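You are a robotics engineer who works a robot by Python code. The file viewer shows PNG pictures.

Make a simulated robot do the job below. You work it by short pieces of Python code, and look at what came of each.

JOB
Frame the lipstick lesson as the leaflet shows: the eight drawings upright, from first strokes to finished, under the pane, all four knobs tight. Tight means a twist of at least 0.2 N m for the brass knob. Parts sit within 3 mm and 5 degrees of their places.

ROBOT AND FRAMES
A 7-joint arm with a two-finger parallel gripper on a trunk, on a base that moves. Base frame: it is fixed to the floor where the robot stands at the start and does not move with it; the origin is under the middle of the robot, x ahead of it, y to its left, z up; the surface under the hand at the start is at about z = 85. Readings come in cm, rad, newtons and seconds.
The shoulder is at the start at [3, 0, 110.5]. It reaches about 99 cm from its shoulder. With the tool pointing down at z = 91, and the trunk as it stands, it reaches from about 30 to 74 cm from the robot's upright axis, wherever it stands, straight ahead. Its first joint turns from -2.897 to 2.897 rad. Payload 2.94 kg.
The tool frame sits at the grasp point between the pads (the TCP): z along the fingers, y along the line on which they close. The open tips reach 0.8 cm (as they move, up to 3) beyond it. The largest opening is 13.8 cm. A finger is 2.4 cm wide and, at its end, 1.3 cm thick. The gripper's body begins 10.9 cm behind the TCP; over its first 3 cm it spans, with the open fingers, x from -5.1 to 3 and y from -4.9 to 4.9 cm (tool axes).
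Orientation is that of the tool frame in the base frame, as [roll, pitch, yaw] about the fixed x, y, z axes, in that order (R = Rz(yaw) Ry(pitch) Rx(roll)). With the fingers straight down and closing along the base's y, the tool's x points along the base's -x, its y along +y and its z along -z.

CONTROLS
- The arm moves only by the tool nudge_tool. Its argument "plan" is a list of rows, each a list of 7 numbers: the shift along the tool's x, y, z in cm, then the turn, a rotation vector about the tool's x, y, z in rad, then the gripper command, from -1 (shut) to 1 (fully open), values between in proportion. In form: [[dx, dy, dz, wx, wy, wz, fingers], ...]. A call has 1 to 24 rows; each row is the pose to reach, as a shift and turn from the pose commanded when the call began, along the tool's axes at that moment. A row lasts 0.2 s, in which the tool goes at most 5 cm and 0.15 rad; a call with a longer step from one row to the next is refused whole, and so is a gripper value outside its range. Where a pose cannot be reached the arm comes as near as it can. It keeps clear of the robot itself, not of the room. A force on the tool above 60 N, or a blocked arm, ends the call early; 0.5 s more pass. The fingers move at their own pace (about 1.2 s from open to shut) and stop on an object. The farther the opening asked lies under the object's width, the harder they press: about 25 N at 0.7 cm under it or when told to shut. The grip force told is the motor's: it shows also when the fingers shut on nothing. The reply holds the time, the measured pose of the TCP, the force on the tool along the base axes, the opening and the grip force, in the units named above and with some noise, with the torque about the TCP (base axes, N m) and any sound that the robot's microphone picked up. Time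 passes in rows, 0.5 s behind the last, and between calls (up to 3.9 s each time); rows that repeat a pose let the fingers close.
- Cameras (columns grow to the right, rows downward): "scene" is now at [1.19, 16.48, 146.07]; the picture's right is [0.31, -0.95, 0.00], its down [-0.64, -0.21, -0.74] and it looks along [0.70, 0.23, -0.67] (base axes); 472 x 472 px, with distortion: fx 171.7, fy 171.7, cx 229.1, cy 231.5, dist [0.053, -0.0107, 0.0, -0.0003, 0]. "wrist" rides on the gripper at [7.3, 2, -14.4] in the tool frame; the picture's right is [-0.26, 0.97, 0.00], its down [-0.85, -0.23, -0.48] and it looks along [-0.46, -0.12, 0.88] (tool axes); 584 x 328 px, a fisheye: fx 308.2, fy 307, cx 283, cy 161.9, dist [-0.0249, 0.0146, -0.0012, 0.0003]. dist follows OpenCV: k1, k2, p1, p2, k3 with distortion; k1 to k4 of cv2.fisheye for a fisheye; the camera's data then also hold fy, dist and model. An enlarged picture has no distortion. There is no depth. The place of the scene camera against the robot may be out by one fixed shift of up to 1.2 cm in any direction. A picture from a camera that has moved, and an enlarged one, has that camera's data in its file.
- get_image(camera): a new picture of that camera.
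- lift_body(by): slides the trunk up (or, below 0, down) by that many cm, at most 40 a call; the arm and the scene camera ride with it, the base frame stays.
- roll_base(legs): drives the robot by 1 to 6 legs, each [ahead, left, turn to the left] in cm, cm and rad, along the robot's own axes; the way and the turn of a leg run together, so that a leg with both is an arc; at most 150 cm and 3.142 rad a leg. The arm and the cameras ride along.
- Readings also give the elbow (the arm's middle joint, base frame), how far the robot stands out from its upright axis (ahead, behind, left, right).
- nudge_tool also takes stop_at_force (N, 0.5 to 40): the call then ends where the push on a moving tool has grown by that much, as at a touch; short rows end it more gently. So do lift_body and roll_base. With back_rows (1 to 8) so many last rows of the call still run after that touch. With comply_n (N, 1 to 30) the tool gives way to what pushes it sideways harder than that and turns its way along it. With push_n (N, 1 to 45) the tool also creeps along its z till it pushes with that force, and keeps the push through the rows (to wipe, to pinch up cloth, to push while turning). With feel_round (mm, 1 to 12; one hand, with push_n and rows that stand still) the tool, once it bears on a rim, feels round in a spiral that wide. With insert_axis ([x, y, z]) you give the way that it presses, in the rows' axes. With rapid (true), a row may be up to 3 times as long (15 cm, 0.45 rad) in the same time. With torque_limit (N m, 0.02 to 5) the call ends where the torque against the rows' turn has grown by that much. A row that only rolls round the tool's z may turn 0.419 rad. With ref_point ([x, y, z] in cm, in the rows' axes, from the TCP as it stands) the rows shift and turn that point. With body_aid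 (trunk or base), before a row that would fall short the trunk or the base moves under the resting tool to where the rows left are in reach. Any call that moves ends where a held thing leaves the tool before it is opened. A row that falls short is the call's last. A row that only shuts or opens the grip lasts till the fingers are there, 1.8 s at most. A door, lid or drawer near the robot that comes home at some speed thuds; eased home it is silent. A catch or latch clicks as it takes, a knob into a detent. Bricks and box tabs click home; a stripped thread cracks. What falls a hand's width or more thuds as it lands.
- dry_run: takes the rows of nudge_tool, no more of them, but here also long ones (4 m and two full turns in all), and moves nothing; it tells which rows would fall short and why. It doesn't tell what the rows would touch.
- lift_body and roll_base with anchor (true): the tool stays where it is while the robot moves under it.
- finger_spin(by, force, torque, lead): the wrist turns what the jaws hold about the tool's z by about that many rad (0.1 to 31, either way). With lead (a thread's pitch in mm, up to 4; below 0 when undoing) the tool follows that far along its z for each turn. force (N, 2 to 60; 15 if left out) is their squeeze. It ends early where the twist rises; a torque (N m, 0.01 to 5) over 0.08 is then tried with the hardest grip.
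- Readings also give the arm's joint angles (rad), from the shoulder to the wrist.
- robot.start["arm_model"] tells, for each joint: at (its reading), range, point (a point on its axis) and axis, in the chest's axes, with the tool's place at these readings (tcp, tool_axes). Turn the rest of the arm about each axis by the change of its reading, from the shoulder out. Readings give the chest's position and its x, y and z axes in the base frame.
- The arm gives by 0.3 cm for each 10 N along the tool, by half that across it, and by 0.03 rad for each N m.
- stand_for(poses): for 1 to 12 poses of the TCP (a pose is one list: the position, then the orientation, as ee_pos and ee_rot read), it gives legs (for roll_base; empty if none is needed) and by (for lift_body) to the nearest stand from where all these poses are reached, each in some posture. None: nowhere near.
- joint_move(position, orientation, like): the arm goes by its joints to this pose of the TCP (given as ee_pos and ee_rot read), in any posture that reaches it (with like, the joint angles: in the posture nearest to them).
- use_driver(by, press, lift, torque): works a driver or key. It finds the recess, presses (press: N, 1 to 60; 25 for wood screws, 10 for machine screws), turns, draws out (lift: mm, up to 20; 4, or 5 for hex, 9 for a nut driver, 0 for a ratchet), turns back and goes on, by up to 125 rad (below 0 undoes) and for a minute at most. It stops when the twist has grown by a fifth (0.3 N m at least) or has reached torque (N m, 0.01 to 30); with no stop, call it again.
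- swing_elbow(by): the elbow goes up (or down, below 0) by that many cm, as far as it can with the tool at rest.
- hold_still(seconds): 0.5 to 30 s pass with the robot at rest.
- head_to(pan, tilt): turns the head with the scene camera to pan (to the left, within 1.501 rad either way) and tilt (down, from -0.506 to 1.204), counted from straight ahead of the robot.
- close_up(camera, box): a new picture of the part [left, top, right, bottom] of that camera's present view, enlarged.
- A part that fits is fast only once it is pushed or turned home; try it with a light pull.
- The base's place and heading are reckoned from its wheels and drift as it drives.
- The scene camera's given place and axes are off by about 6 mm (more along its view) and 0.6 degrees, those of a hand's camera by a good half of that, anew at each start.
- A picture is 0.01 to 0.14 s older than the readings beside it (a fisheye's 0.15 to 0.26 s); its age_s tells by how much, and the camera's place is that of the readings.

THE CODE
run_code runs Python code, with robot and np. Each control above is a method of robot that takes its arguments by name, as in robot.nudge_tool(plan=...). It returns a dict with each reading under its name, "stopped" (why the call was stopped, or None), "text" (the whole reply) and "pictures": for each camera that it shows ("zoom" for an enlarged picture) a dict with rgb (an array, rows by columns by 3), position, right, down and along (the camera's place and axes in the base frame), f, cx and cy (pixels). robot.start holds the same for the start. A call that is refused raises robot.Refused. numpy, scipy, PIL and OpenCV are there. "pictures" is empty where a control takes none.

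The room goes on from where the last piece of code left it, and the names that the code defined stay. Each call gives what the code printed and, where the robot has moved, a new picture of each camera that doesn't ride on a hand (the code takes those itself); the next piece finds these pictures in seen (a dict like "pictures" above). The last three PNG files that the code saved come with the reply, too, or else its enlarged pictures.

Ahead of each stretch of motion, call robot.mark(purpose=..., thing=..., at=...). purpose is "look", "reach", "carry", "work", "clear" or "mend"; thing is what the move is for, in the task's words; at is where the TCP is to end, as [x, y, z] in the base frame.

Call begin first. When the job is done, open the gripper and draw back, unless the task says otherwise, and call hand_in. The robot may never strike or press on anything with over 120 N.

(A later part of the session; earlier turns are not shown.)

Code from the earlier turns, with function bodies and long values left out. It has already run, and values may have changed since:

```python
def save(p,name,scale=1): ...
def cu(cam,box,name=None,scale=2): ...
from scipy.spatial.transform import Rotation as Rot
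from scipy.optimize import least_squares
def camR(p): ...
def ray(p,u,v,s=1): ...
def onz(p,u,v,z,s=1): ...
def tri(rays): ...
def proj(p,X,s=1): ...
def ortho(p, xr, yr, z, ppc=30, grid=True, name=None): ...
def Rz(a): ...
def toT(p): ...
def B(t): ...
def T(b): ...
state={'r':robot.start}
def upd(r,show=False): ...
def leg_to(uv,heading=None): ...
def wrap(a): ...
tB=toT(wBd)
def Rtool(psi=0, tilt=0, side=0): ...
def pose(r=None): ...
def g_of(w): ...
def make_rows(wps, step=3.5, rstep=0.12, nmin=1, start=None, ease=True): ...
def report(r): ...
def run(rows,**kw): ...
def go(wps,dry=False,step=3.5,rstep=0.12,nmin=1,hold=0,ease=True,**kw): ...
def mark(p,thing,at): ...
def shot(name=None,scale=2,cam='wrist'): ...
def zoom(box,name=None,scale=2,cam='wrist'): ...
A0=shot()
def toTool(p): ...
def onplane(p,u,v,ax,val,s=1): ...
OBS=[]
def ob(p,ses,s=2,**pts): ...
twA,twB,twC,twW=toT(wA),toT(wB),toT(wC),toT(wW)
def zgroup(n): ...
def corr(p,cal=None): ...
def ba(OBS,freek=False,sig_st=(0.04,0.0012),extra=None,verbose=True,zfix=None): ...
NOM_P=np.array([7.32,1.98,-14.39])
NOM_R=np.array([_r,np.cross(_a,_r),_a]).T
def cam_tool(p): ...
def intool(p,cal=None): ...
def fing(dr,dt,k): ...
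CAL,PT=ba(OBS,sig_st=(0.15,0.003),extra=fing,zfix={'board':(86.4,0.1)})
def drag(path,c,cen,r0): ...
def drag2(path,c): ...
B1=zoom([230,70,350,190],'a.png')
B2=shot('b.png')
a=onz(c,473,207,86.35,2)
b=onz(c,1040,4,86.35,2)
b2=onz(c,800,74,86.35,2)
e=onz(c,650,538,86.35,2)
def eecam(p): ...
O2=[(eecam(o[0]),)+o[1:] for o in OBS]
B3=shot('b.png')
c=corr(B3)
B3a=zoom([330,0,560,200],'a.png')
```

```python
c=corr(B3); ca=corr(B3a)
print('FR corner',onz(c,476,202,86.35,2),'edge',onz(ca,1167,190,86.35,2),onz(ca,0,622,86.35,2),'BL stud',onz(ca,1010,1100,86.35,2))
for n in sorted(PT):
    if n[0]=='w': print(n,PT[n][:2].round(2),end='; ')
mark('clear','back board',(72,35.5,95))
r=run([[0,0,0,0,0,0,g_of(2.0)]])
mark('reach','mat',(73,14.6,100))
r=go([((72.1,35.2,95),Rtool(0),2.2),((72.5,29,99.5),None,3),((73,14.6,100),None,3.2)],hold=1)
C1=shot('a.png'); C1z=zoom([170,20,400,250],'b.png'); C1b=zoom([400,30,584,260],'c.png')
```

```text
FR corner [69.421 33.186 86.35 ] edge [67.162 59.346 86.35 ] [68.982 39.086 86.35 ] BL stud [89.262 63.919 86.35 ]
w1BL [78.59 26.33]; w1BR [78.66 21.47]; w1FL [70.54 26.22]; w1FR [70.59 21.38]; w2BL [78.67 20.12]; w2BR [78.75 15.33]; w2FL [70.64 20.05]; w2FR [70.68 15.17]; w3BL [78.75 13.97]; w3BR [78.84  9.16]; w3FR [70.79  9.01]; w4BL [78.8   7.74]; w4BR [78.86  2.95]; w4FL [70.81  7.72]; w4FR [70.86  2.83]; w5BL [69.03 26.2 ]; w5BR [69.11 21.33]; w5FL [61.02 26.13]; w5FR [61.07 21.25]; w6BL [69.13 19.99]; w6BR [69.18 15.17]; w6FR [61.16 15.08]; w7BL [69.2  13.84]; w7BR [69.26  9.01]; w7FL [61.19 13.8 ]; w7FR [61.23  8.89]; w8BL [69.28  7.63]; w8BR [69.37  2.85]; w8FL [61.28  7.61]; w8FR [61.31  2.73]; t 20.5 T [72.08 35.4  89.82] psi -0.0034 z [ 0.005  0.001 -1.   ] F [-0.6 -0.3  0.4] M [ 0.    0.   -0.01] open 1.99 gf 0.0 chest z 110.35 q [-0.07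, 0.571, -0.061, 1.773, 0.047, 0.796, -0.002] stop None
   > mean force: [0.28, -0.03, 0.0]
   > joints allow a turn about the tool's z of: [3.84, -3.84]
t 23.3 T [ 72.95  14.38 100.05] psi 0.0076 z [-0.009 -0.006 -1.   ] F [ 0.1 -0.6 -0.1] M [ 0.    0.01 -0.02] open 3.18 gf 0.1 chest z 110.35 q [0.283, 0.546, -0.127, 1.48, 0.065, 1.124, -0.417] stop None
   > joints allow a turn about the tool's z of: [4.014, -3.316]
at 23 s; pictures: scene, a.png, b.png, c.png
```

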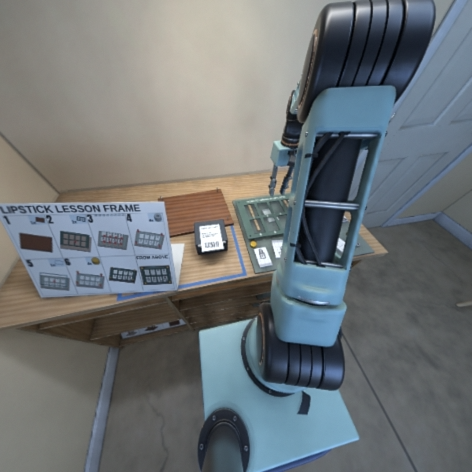

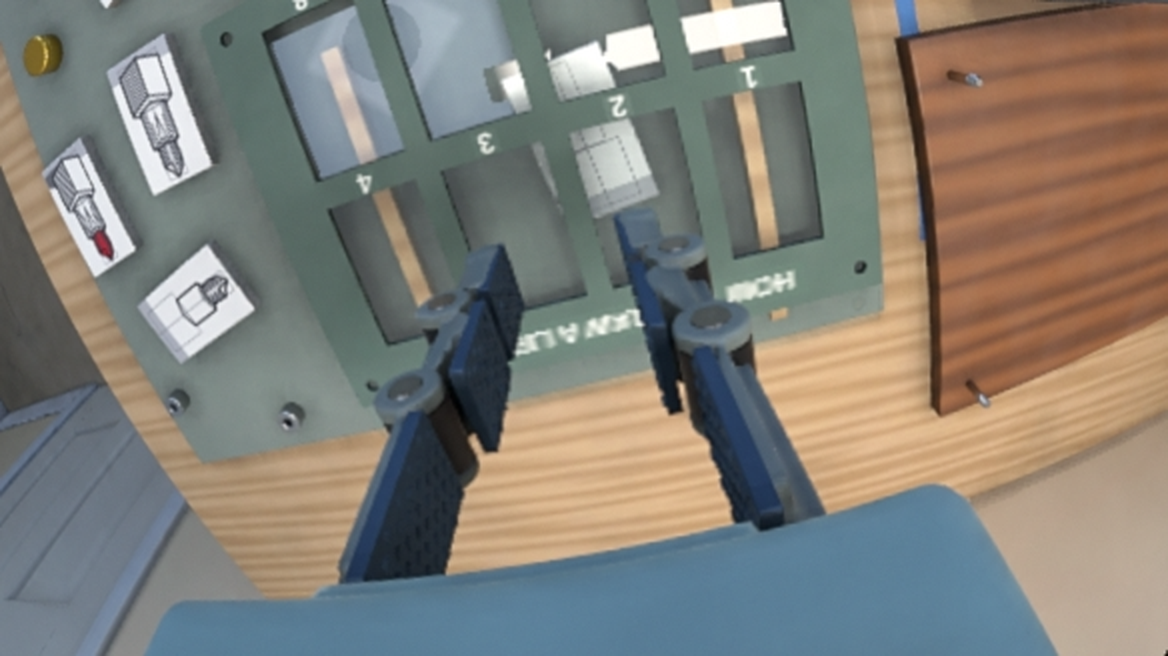

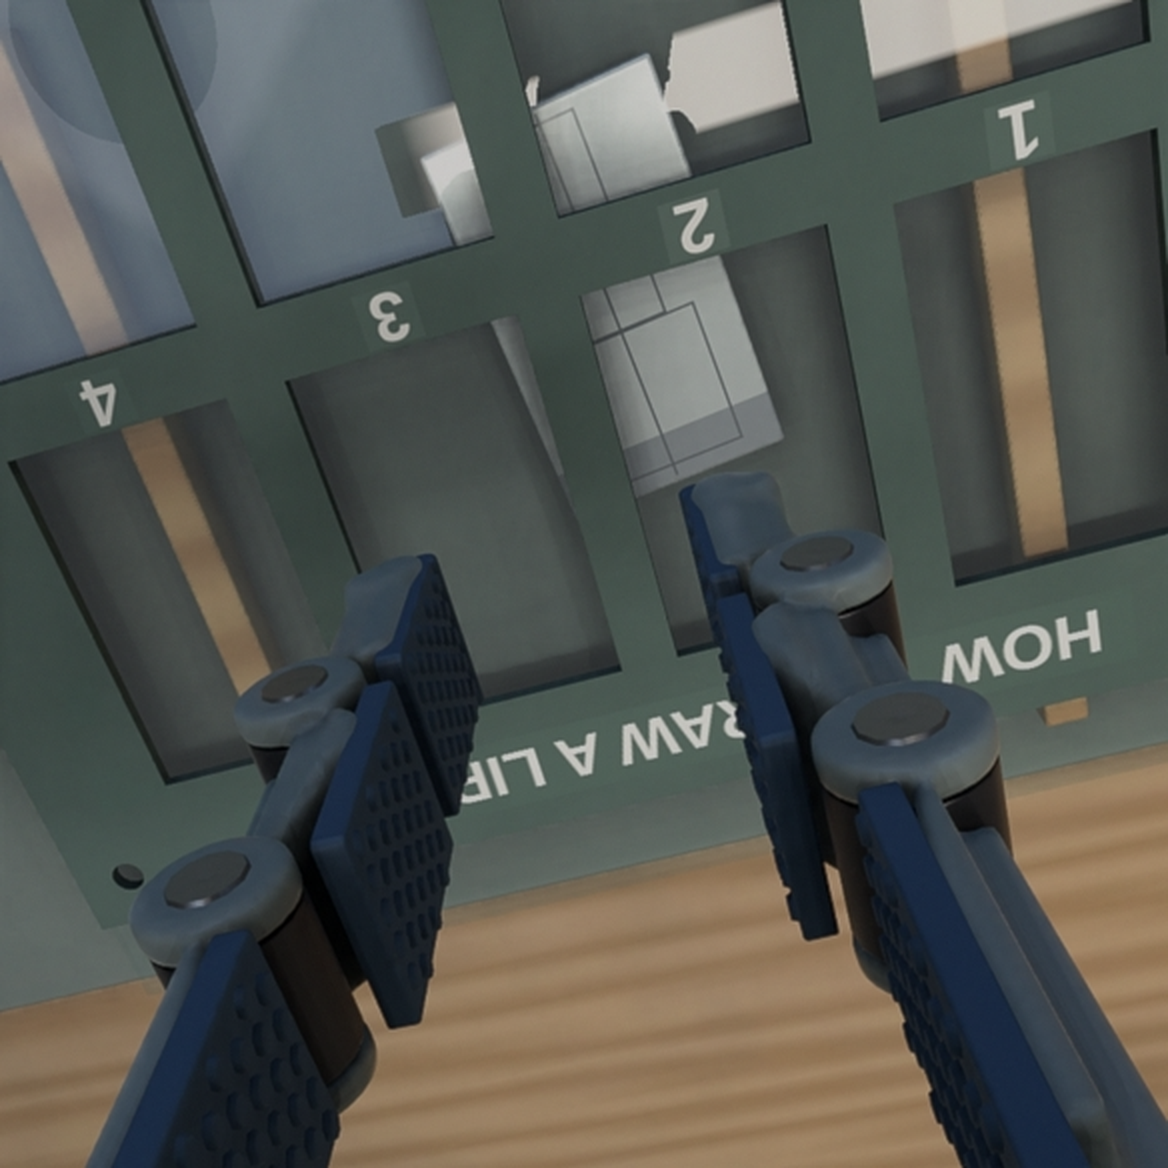

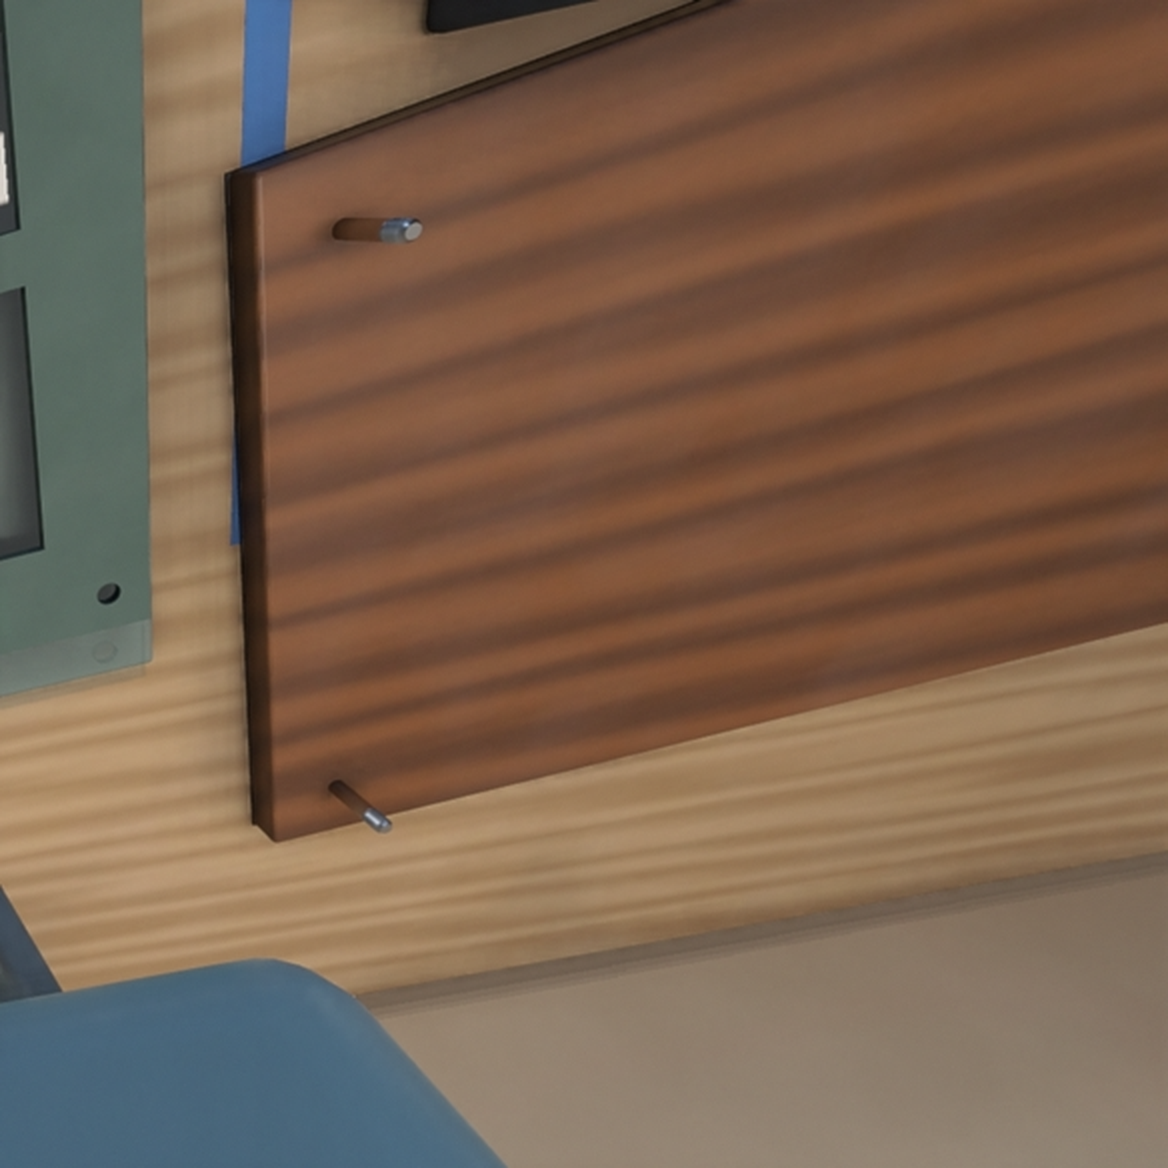

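```python
ob(C1z,1,w3FR=(285,381),w4FR=(8,462),w4FL=(227,399),w2FR=(580,296),w2FL=(828,224),w1FR=(894,203),w1FL=(1157,128),w7BR=(259,307),w7BL=(494,238),w6BR=(558,217),w6BL=(811,142),w5BR=(881,122),w5BL=(1151,41),w8BL=(197,326),w1BR=(955,586),w2BR=(677,656),w3BL=(622,671),w4BR=(165,785),mhBR=(127,877))
ob(C1b,1,mhBL=(108,593),w1BL=(45,549),w1FL=(23,286),w5BL=(20,230),s2FRt=(412,230),s2FRb=(343,229),s2BRt=(386,826),s2BRb=(336,787))
ob(C1,1,mhFR=(226,39),s2FRt=(978,79),s2BRt=(987,402))
CAL,PT=ba(OBS,sig_st=(0.15,0.003),extra=fing,zfix={'board':(86.4,0.1)})
def rigid2(A,Bb):
    A=np.array(A)[:,:2];Bb=np.array(Bb)[:,:2];a=A-A.mean(0);b=Bb-Bb.mean(0)
    th=np.arctan2((a[:,0]*b[:,1]-a[:,1]*b[:,0]).sum(),(a*b).sum()); t=Bb.mean(0)-Rz(th)[:2,:2]@A.mean(0)
    return t,th,np.abs(A@Rz(th)[:2,:2].T+t-Bb).max()
def matmodel(x):
    hu,hv,ww,pv,r1a,r1b,r2a,r2b=x; M={}
    for k,(su,sv) in dict(FL=(-1,1),FR=(-1,-1),BL=(1,1),BR=(1,-1)).items():
        M['mh'+k]=np.array([su*hu,sv*hv,0])
        for i in range(8):
            a,b=(r1a,r1b) if i<4 else (r2a,r2b)
            M['w%d%s'%(i+1,k)]=np.array([a if su<0 else b,(1.5-i%4)*pv+sv*ww/2,0])
    return M
def f(x):
    M=matmodel(x[3:]); return np.concatenate([(Rz(x[2])@M[n])[:2]+x[:2]-PT[n][:2] for n in M if n in PT])
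sol=least_squares(f,[70.7,14.5,0.01,10.15,13.65,4.87,6.17,0,8,-9.5,-1.5]); print(sol.x,np.abs(sol.fun).max())
MM=matmodel(sol.x[3:]); matpose=sol.x[:3]
print(PT['s2FRt'],PT['s2BRt'],PT['s2FRb'],PT['s2BRb'])
c=corr(C1z)
print('bar',[onz(c,*px,87.53,2) for px in [(580,296),(677,656),(622,671),(510,318)]])
print('thick',onz(c,955,586,87.53,2),[onz(c,957,575,z,2) for z in (87.3,87.2,87.1)])
print('strip end',onz(c,1064,722,86.9,2),'front',onz(corr(C1),332,49,86.9,2))
```

```text
rms 1.14 dr [-0.0029, -0.0023, 0.0002] +- [0.0016, 0.002, 0.0025] dt [-0.024  0.28  -0.578] +- [0.041 0.035 0.066] k -0.0 0.0
{'board': 86.33, 'card': 86.56, 'mat': 87.51, 'sp': 86.83, 'studtop': 88.99, 'table': 84.89}
sessions [[-0.235 -0.564 -0.007]]
stations [0.003 0.002 0.005 0.116 0.143 0.279]
worst [('sBLt', 1, np.float64(4.6)), ('w6BL', 1, np.float64(4.1)), ('w8BL', 1, np.float64(3.3)), ('s2FRt', 1, np.float64(2.5)), ('w3BR', 0, np.float64(2.3))]
[70.712 14.497  0.012 10.156 13.658  4.865  6.176 -0.033  8.022 -9.566 -1.528] 0.06443417742316715
[71.477 35.42  88.986] [91.67  37.028 88.986] [71.53  35.459 86.33 ] [91.844 37.056 86.33 ]
bar [array([70.586, 15.057, 87.53 ]), array([78.607, 15.19 , 87.53 ]), array([78.659, 13.922, 87.53 ]), array([70.643, 13.62 , 87.53 ])]
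thick [78.488 21.352 87.53 ] [array([78.351, 21.468, 87.3  ]), array([78.396, 21.486, 87.2  ]), array([78.442, 21.504, 87.1  ])]
strip end [82.799 23.479 86.9  ] front [63.376  5.509 86.9  ]
at 23 s; pictures: none, as the robot has not moved
```

```python
def Rfix(R):
    U,S,Vt=np.linalg.svd(R); return U@Vt
p,R=pose()
state['cmd']=(p+np.array([0.03,0.1,0]),Rot.from_rotvec([-0.0044,0.008,0]).as_matrix()@Rtool(0.0045))
print(state['cmd'][1][:,2])
def apply_row(c,row):
    p,R=c; return p+R@np.array(row[:3]),R@Rot.from_rotvec(row[3:6]).as_matrix()
def run(rows,alpha=0.2,**kw):
    c0=state['cmd']
    r=upd(robot.nudge_tool(plan=rows,**kw)); state['g']=rows[-1][6]
    pm,Rm=pose(r); F=T(r['ft_force']); Fz=Rm[:,2]*(F@Rm[:,2]); give=Fz*0.03+(F-Fz)*0.015
    if np.linalg.norm(F)<1.5: give=give*0
    if r['stopped'] or any(k in kw for k in ('push_n','comply_n','feel_round','ref_point')):
        turn=max(np.linalg.norm(x[3:6]) for x in rows)
        Rn=c0[1] if (turn<0.004 and 'comply_n' not in kw) else Rm
        state['cmd']=(pm-give,Rn)
    else:
        pc,Rc=apply_row(c0,rows[-1]); pe=pm-give
        e=Rot.from_matrix(Rc.T@Rm).as_rotvec()
        if np.linalg.norm(pe-pc)>0.6 or np.linalg.norm(e)>0.04: print('   !! off by',(pe-pc).round(2),e.round(3))
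        a=alpha if np.linalg.norm(np.array(rows[-1][:3]))>1 else 0.05
        state['cmd']=(pc+a*(pe-pc),Rfix(Rc@Rot.from_rotvec(a*e).as_matrix()))
    report(r); return r
def go(wps,dry=False,step=3.5,rstep=0.12,nmin=1,hold=0,ease=True,**kw):
    rows=make_rows(wps,step,rstep,nmin,start=state['cmd'],ease=ease); rows+=[rows[-1]]*hold
    if dry:
        r=robot.dry_run(plan=rows); print(len(rows),r['text']); return r
    while len(rows)>24:
        assert not kw
        c1=apply_row(state['cmd'],rows[23]); c0=state['cmd']; rest=[apply_row(c0,x)+(x[6],) for x in rows[24:]]
        r=run(rows[:24],alpha=0)
        if r['stopped']: return r
        p0,R0=state['cmd']
        rows=[[float(v) for v in list(R0.T@(p-p0))+list(Rot.from_matrix(R0.T@R).as_rotvec())+[g]] for p,R,g in rest]
    return run(rows,**kw)
def by(d,dpsi=0,w=None,**kw):
    p,R=state['cmd']; return go([(p+np.array(d,float),Rz(dpsi)@R,w)],**kw)
def grip(w,n=1): return run([[0,0,0,0,0,0,-1 if w<=0 else g_of(w)]]*n)
def report(r):
    p,R=pose(r); psi=np.arctan2(-R[0,1],R[1,1])
    print('t',r['time_s'],'T',p.round(2),'psi %.4f'%psi,'z',R[:,2].round(3),'F',T(r['ft_force']).round(1),'M',T(r['ft_torque']).round(2),'open',r['opening'],'gf',r['gripper_force'],'ch',r['chest position'][2],'q',np.round(r['joint angles'],2).tolist(),'STOP' if r['stopped'] else '')
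    known=('time_s','ee_pos','ee_rot','ft_force','ft_torque','opening','gripper_force','joint angles','elbow','trunk travel','robot x','stands out','chest','head pan','joints allow')
    for l in r['text'].split('\n'):
        if not l.startswith(known): print('   >',l)
mark('reach','mat',(72.45,14.5,90.2))
r=go([((72.45,14.5,91.4),Rtool(0.012),2.5)],step=2.5,hold=1)
C2z=zoom([220,50,360,190],'a.png')
r=by((0,0,-1.8),step=0.2,ease=False,stop_at_force=2)
C3z=zoom([220,50,360,190],'b.png')
```

```text
[-0.008 -0.004 -1.   ]
t 25.2 T [72.47 14.42 91.45] psi 0.0086 z [-0.001 -0.001 -1.   ] F [-0.2  0.1  0.6] M [0.01 0.03 0.02] open 2.53 gf 0.0 ch 110.35 q [0.3, 0.64, -0.11, 1.6, 0.08, 0.92, -0.44] 
t 27.3 T [72.46 14.5  90.28] psi 0.0086 z [-0.001 -0.001 -1.   ] F [-0.1  0.9  0.6] M [0.   0.01 0.02] open 2.53 gf 0.1 ch 110.35 q [0.3, 0.66, -0.11, 1.6, 0.09, 0.89, -0.44] STOP
   > stopped in row 8: the force on the tool changed by as much as was asked; the commanded pose now lies on the row's line, as far along as the tool got
at 27 s; pictures: scene, a.png, b.png
```

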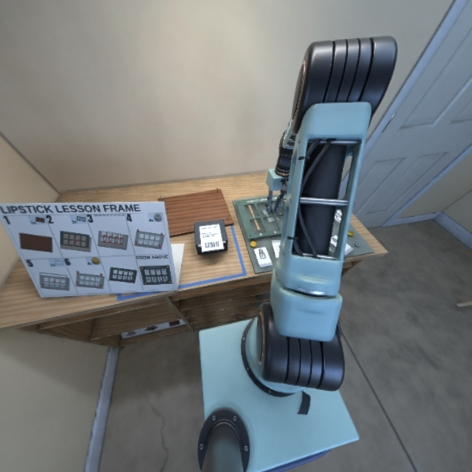

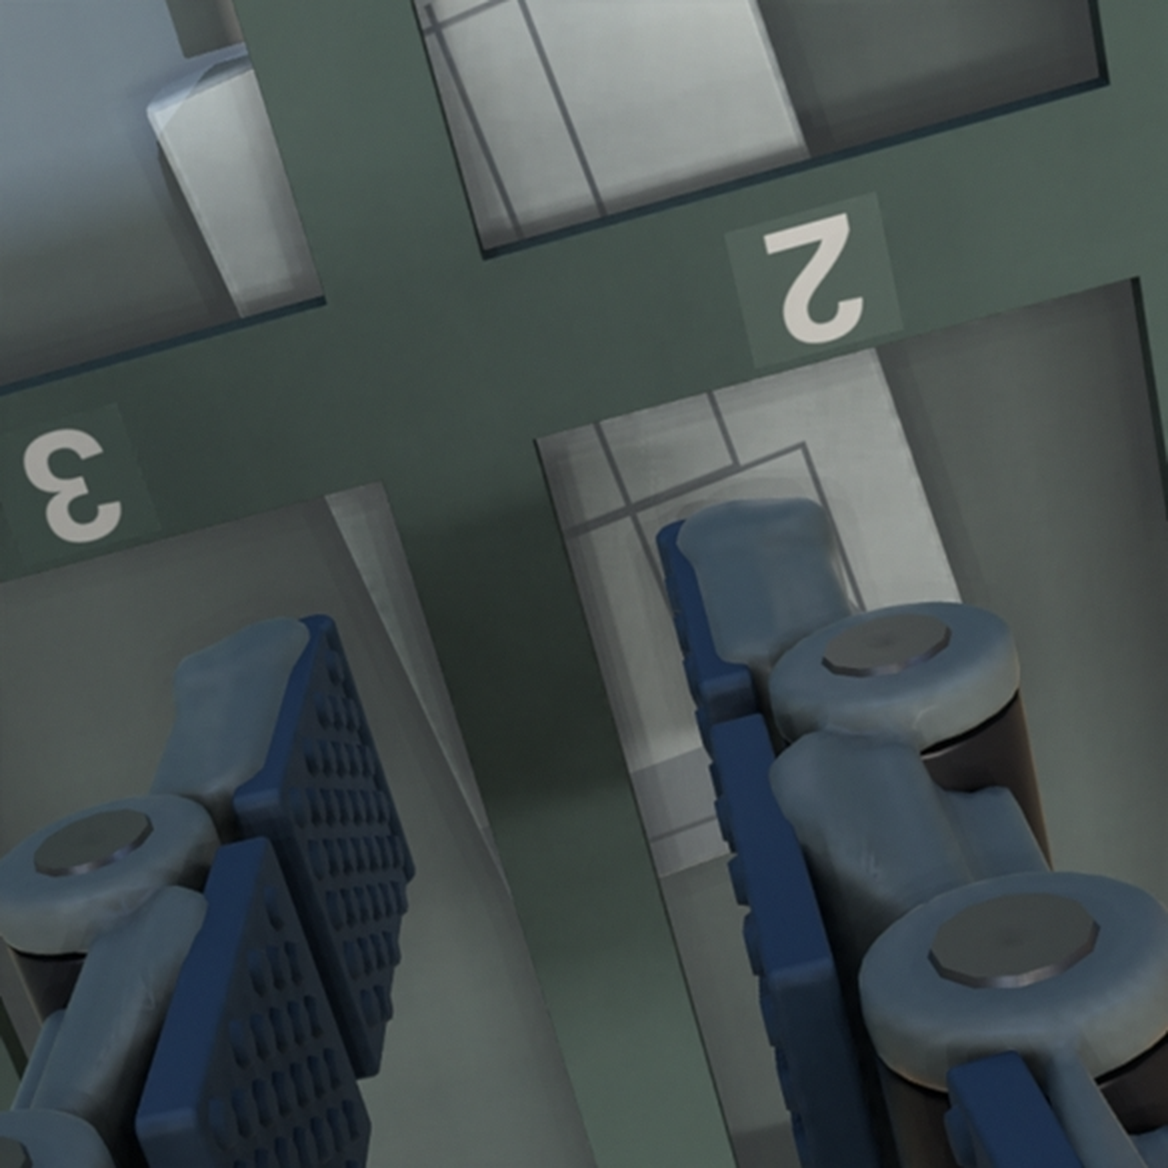

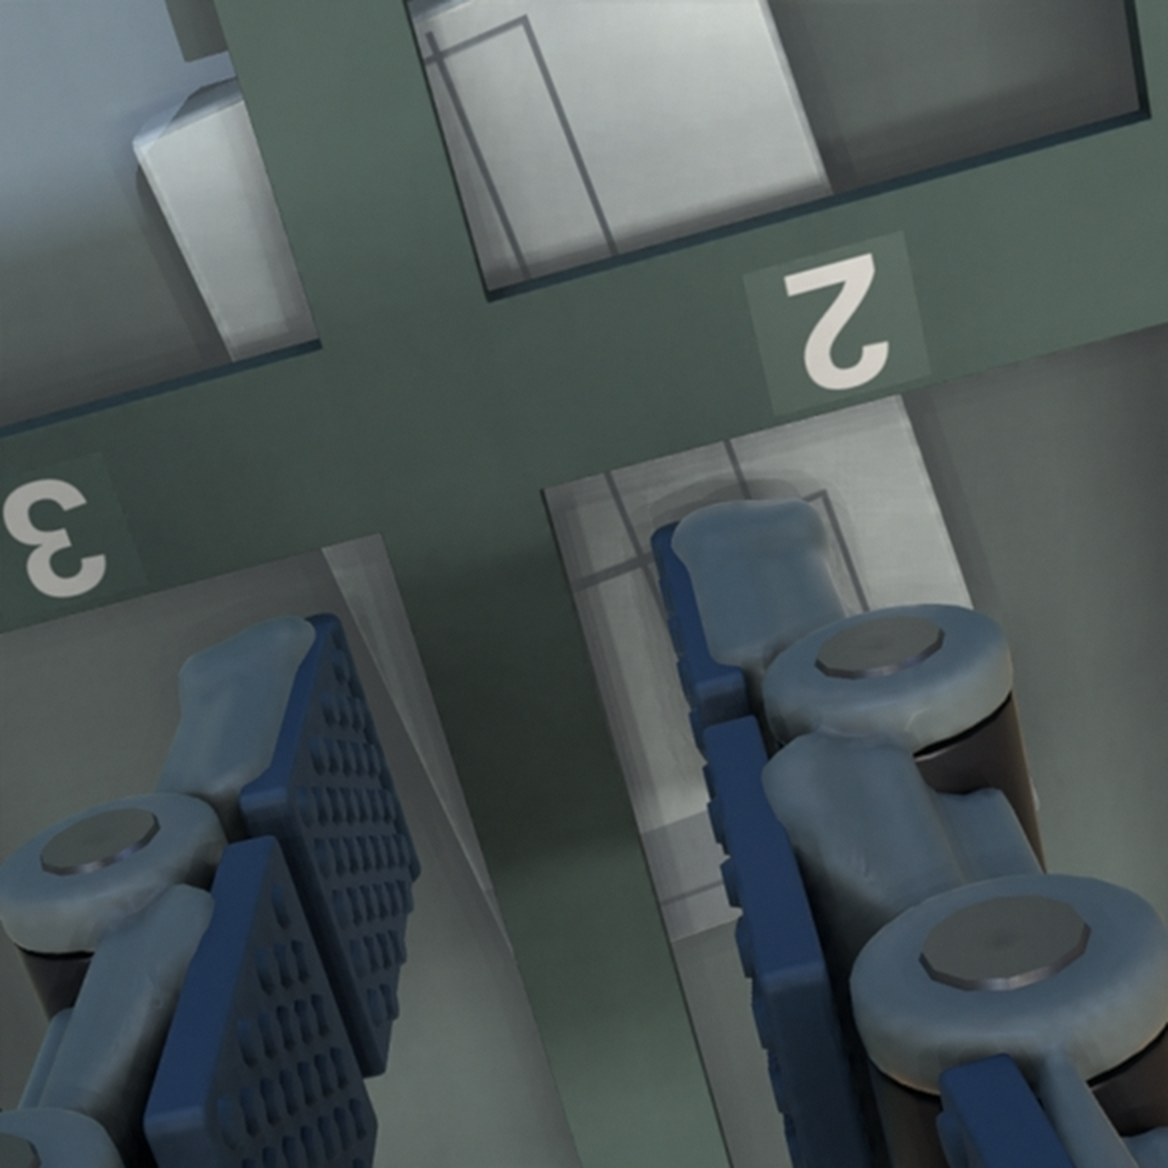

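```python
r=grip(0)
C4z=zoom([220,50,360,190])
mark('carry','mat',(83,49.8,93))
r=by((0,0,2.5),step=0.7,hold=2)
C5=shot('a.png'); C5z=zoom([220,50,360,190],'b.png'); s=zoom([220,160,320,260],'c.png',cam='scene')
```

```text
t 28.0 T [72.45 14.5  90.27] psi 0.0086 z [-0.001 -0.001 -1.   ] F [-0.5  0.4  0. ] M [-0.02 -0.   -0.01] open 1.26 gf 25.0 ch 110.35 q [0.3, 0.66, -0.11, 1.6, 0.09, 0.89, -0.44] 
   > mean force: [-0.02, -0.35, -0.06]
t 29.5 T [72.46 14.66 92.84] psi 0.0086 z [-0.001 -0.001 -1.   ] F [ 0.3 -0.7 -1.6] M [-0.01 -0.02 -0.01] open 1.26 gf 24.9 ch 110.35 q [0.3, 0.62, -0.11, 1.59, 0.08, 0.94, -0.43] 
   > mean force: [0.51, 0.01, -0.95]
at 30 s; pictures: scene, a.png, b.png, c.png
```

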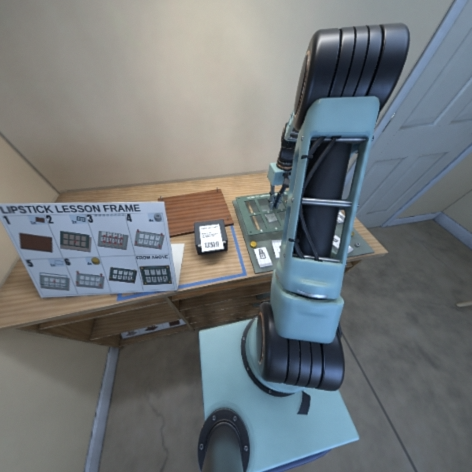

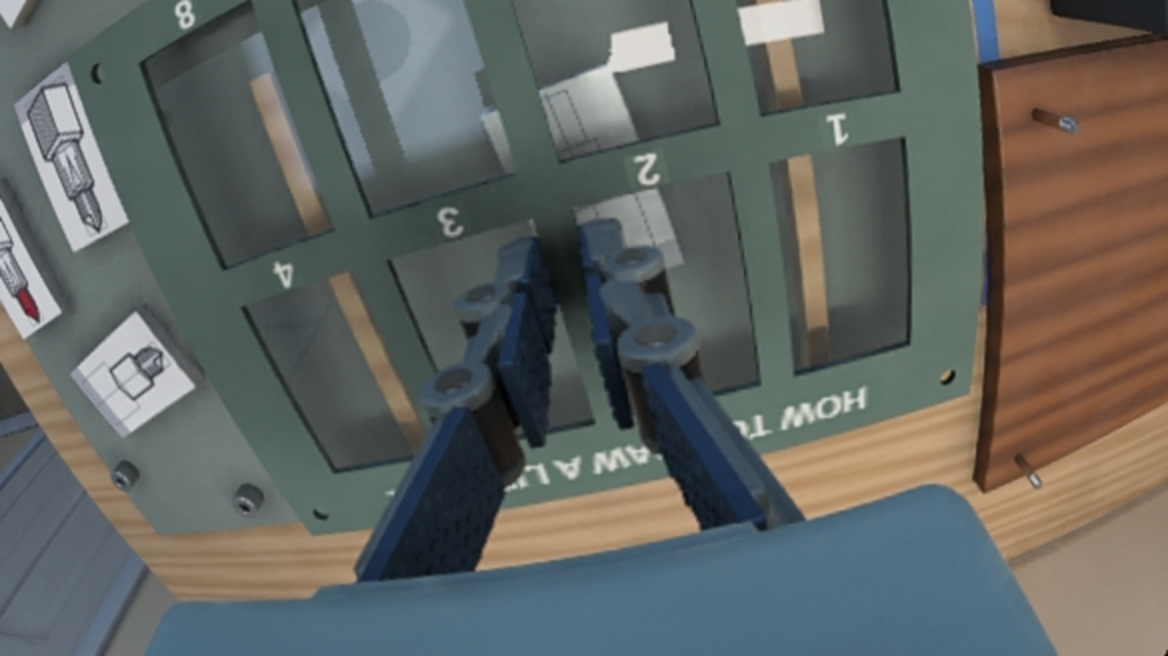

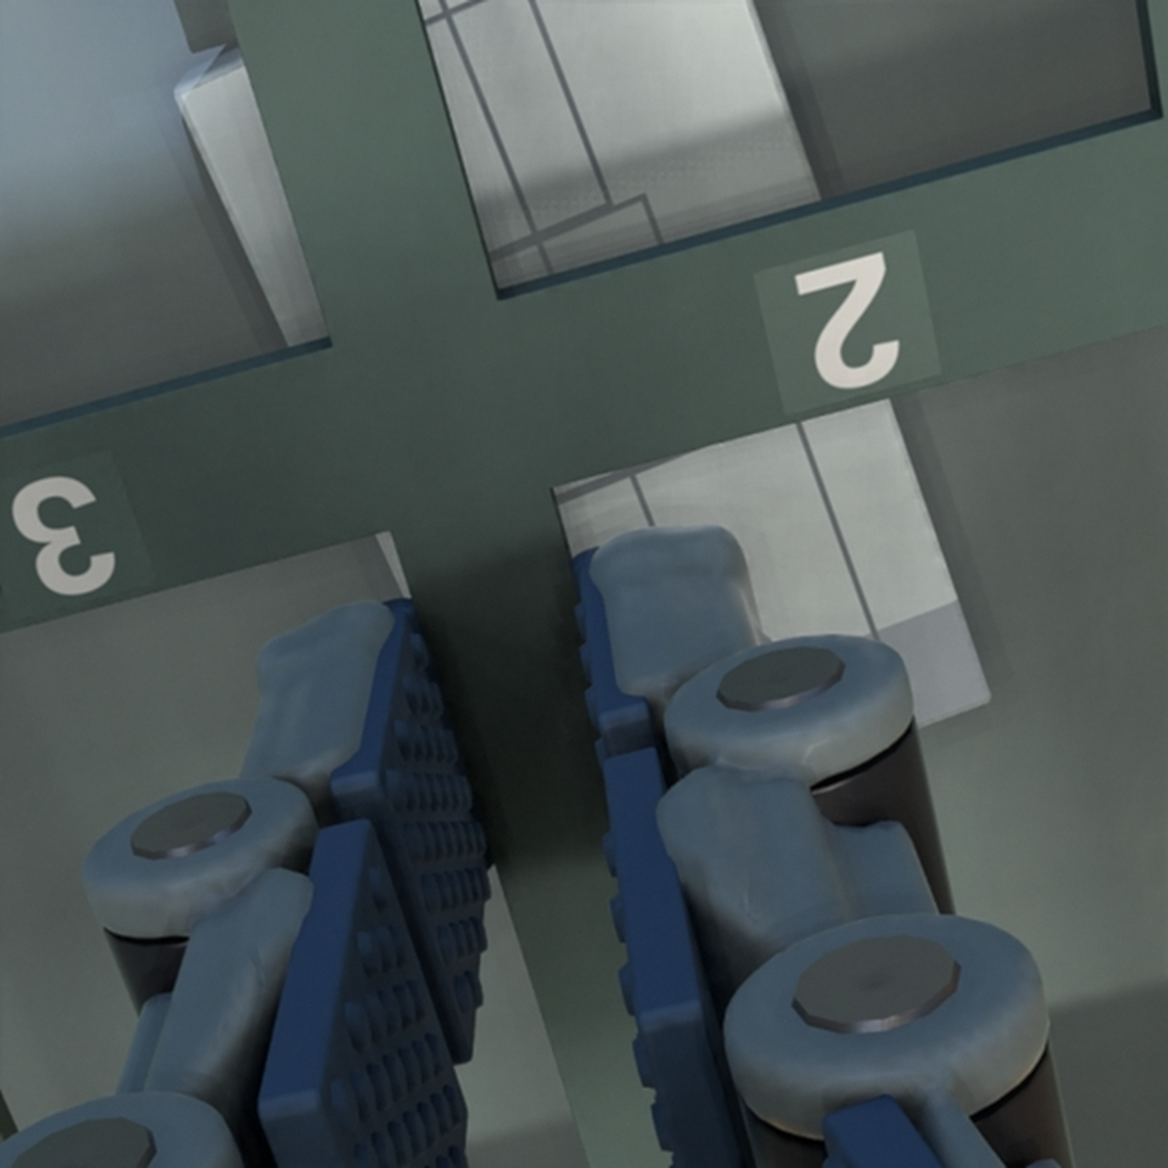

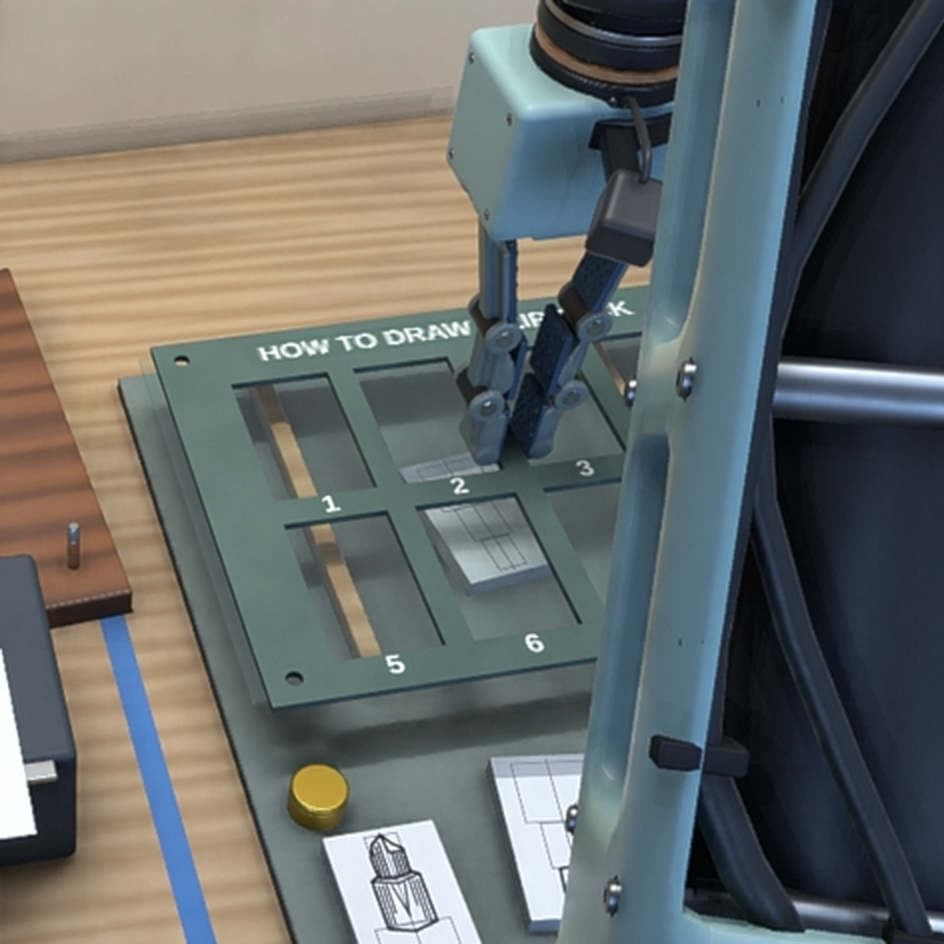

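```python
C5r=zoom([20,20,240,280]); C5l=zoom([330,10,560,250])
r=go([((77,17,95.5),Rtool(0.03)),((81.5,25,96.6),Rtool(0.06)),((82.2,49.9,96.4),Rtool(0.085))],step=2.3,hold=2)
D1=shot('a.png'); D1r=zoom([100,130,240,290],'b.png'); D1l=zoom([370,80,510,220],'c.png')
```

```text
t 34.0 T [82.14 49.76 96.31] psi 0.0846 z [-0.002  0.005 -1.   ] F [-0.7 -0.9 -1.9] M [ 0.    0.01 -0.01] open 1.26 gf 24.7 ch 110.35 q [-0.27, 0.8, -0.04, 1.14, 0.03, 1.2, 0.16] 
   > mean force: [0.07, 0.4, -0.9]
at 34 s; pictures: scene, a.png, b.png, c.png
```

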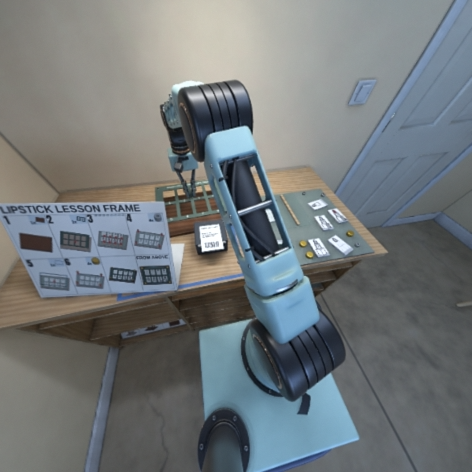

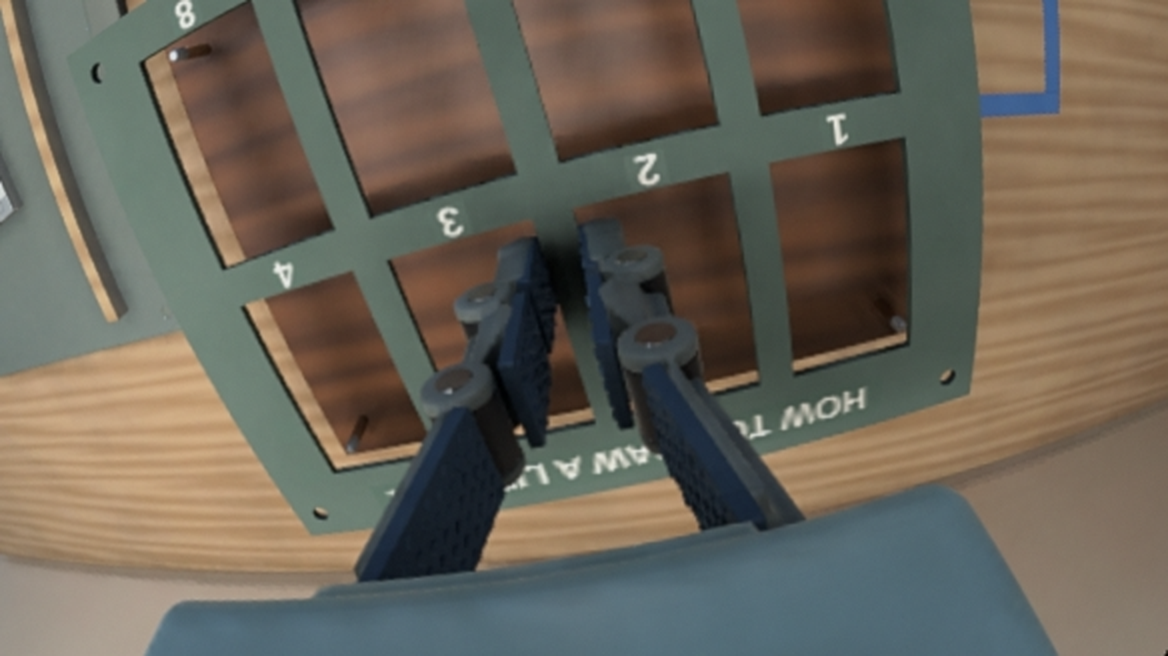

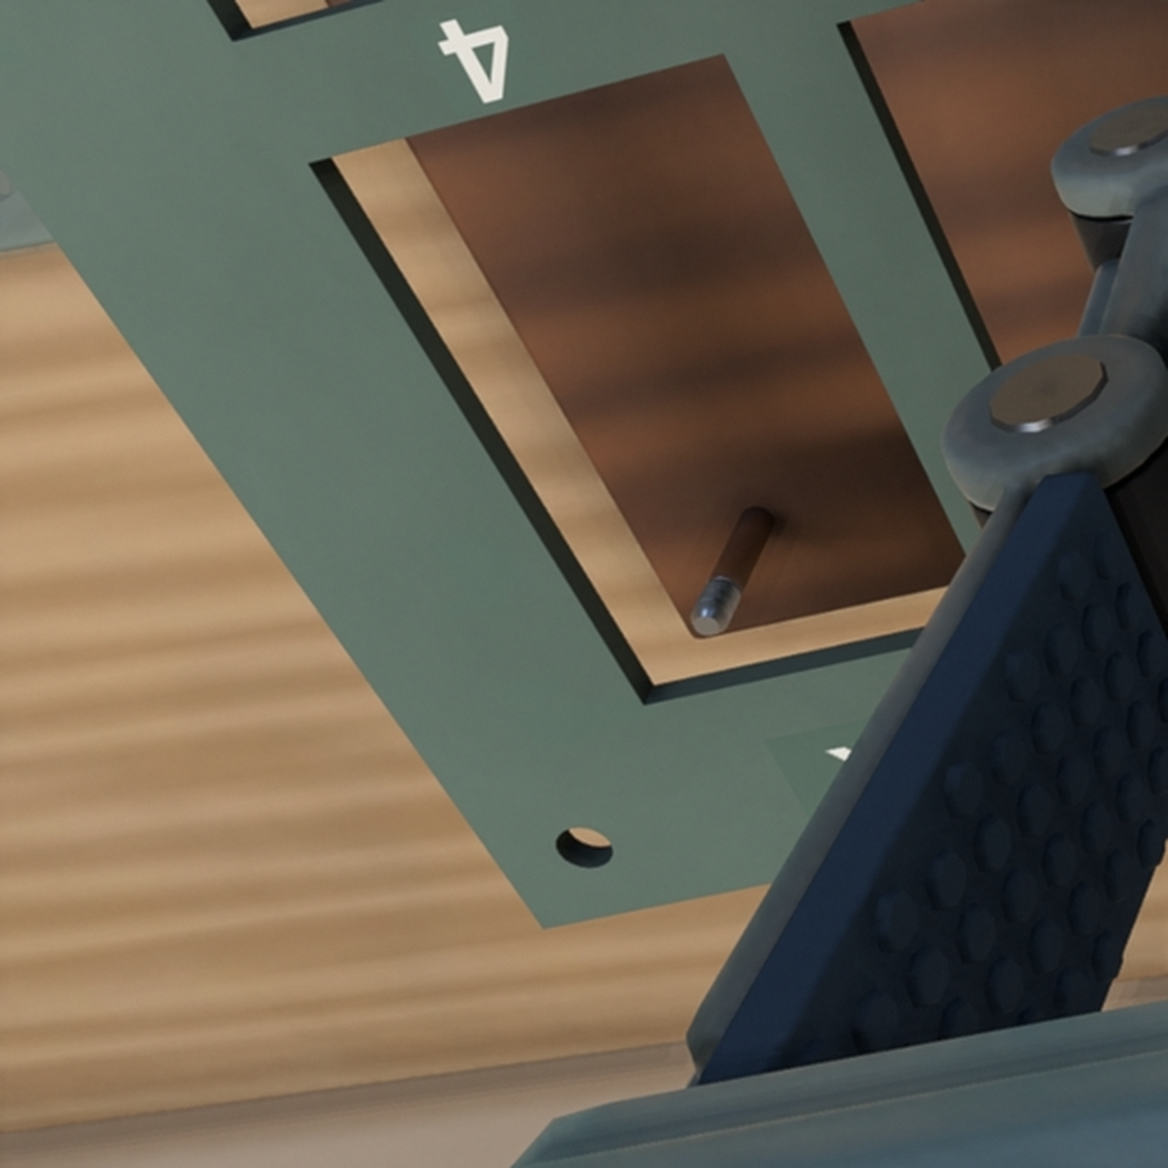

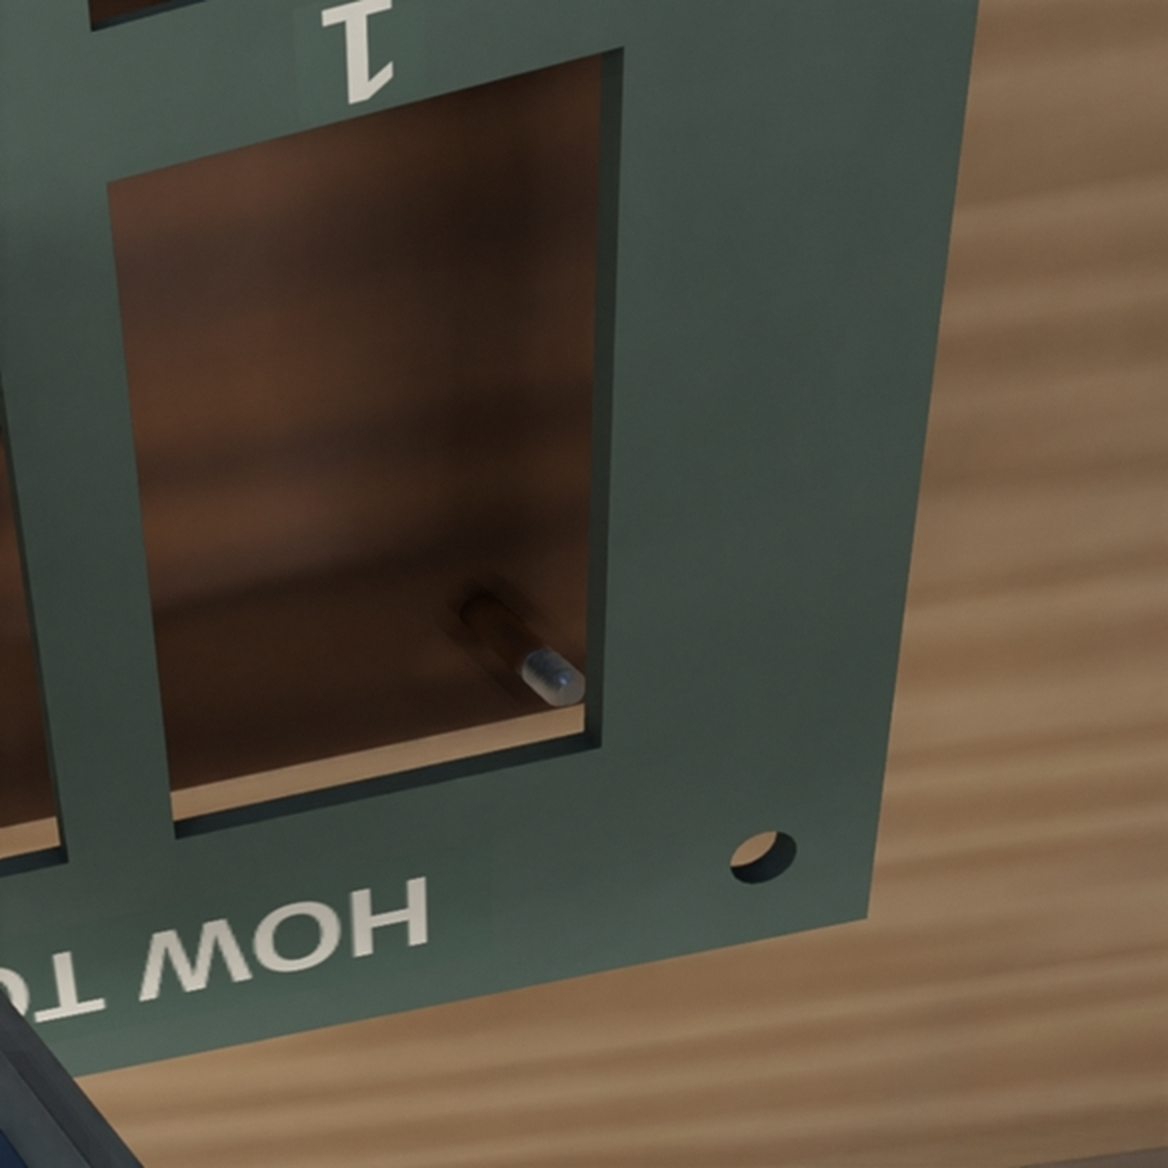

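```python
D1f=zoom([20,0,160,140],'a.png')
```

```text
at 34 s; pictures: a.png
```

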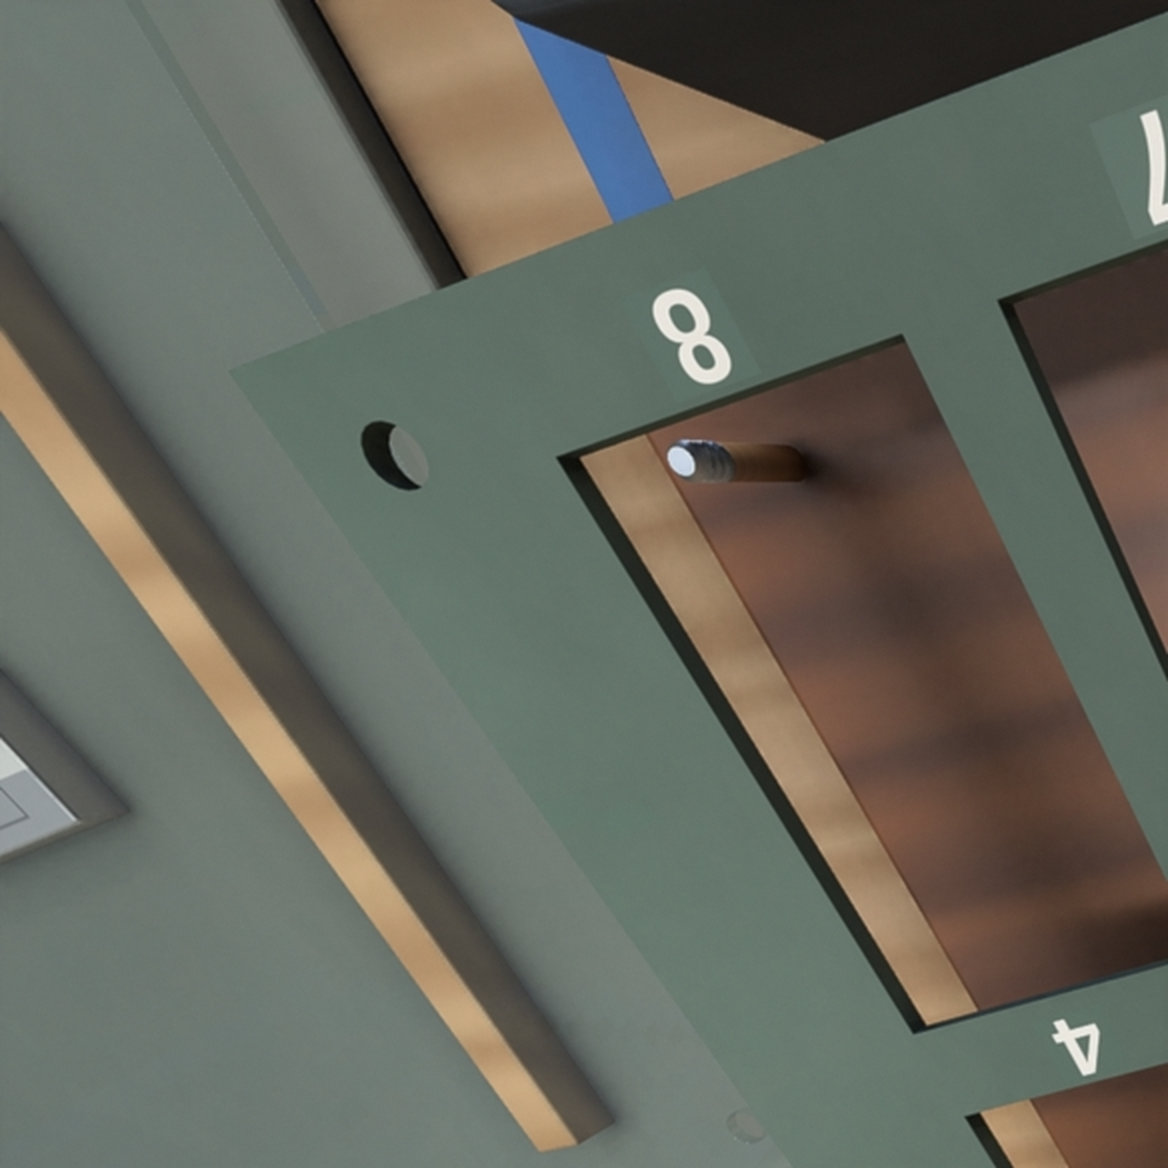

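```python
def pnp(obs,x0,free=(0,1,2,3,4,5),s=2,verbose=True):
    # obs: (pic, model point, (u,v)); x = (tx,ty,tz,rx,ry,rz)
    x0=np.array(x0,float); free=list(free)
    def full(y): x=x0.copy(); x[free]=y; return x
    def Rm(x): return Rot.from_rotvec([x[3],x[4],0]).as_matrix()@Rz(x[5])
    def f(y):
        x=full(y); R=Rm(x)
        return np.concatenate([proj(p,R@np.array(X)+x[:3],s)[0]-np.array(px) for p,X,px in obs])
    sol=least_squares(f,x0[free]); x=full(sol.x)
    if verbose: print('pose',x[:3].round(3),np.round(x[3:],4).tolist(),'res',sol.fun.round(1))
    return x
cf,cr,cl=corr(D1f),corr(D1r),corr(D1l)
mo=[(cf,MM['mhFR'],(394,455)),(cf,MM['w8FR'],(555,458)),(cf,MM['w8FL'],(903,335)),(cf,MM['w7FR'],(997,300)),(cf,MM['w8BR'],(914,1034)),(cf,MM['w4FR'],(963,1117)),
    (cr,MM['mhBR'],(584,847)),(cr,MM['w4FR'],(308,163)),(cr,MM['w4FL'],(724,54)),(cr,MM['w4BR'],(645,705)),(cr,MM['w3FR'],(835,24)),(cr,MM['w8BR'],(232,42)),
    (cl,MM['mhBL'],(763,857)),(cl,MM['w1FR'],(106,183)),(cl,MM['w1FL'],(624,46)),(cl,MM['w1BL'],(602,748)),(cl,MM['w1BR'],(175,839)),(cl,MM['w2BL'],(69,862)),(cl,MM['w5BR'],(91,32))]
xm=pnp(mo,[80.4,49.8,93.6,0,0,0.085])
so=[(cf,MM['mhFR'],(681,460)),(cr,MM['mhBR'],(707,622)),(cl,MM['mhBL'],(568,688))]
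xs=pnp(so,[80.4,49.8,89,0,0,0.085],free=(0,1,2,5))
xs6=pnp(so,[80.4,49.8,89,0,0,0.085])
print(cam_tool(D1f)[0],cam_tool(D1f)[1][:,2])
print('hole dia',np.linalg.norm(onz(cr,556,847,xm[2],2)-onz(cr,613,847,xm[2],2)),'corner',[Rz(-xm[5])@(onz(c,*px,xm[2],2)-xm[:3]) for c,px in [(cf,(230,371)),(cr,(544,928)),(cl,(867,918))]])
```

```text
pose [80.428 49.727 93.601] [0.0019, 0.0016, 0.0871] res [-2.3 -0.2  2.3  1.6 -2.   2.2  1.6  2.5 -1.  -0.5  1.6 -0.3 -2.1 -0.2  0.4  0.4 -3.1  0.6 -1.8 -1.4  1.6  0.1 -0.  -1.9  2.4 -0.2  2.9  0.1 -1.3
  1.6 -1.7 -1.2  1.8 -0.7 -2.1  0.   2.  -2.3]
pose [80.584 49.954 88.957] [0.0, 0.0, 0.0798] res [ 0.9  0.9 -1.9 -0.5  0.9 -0.4]
pose [80.616 50.01  88.972] [-0.0039, 0.0048, 0.0778] res [ 0. -0.  0. -0.  0.  0.]
[82.188 49.885 96.3  ] [-0.002  0.003 -1.   ]
hole dia 0.7690349866339118 corner [array([-11.407, -14.879,   0.   ]), array([ 11.412, -14.86 ,   0.   ]), array([11.456, 14.937,  0.   ])]
at 34 s; pictures: none, as the robot has not moved
```

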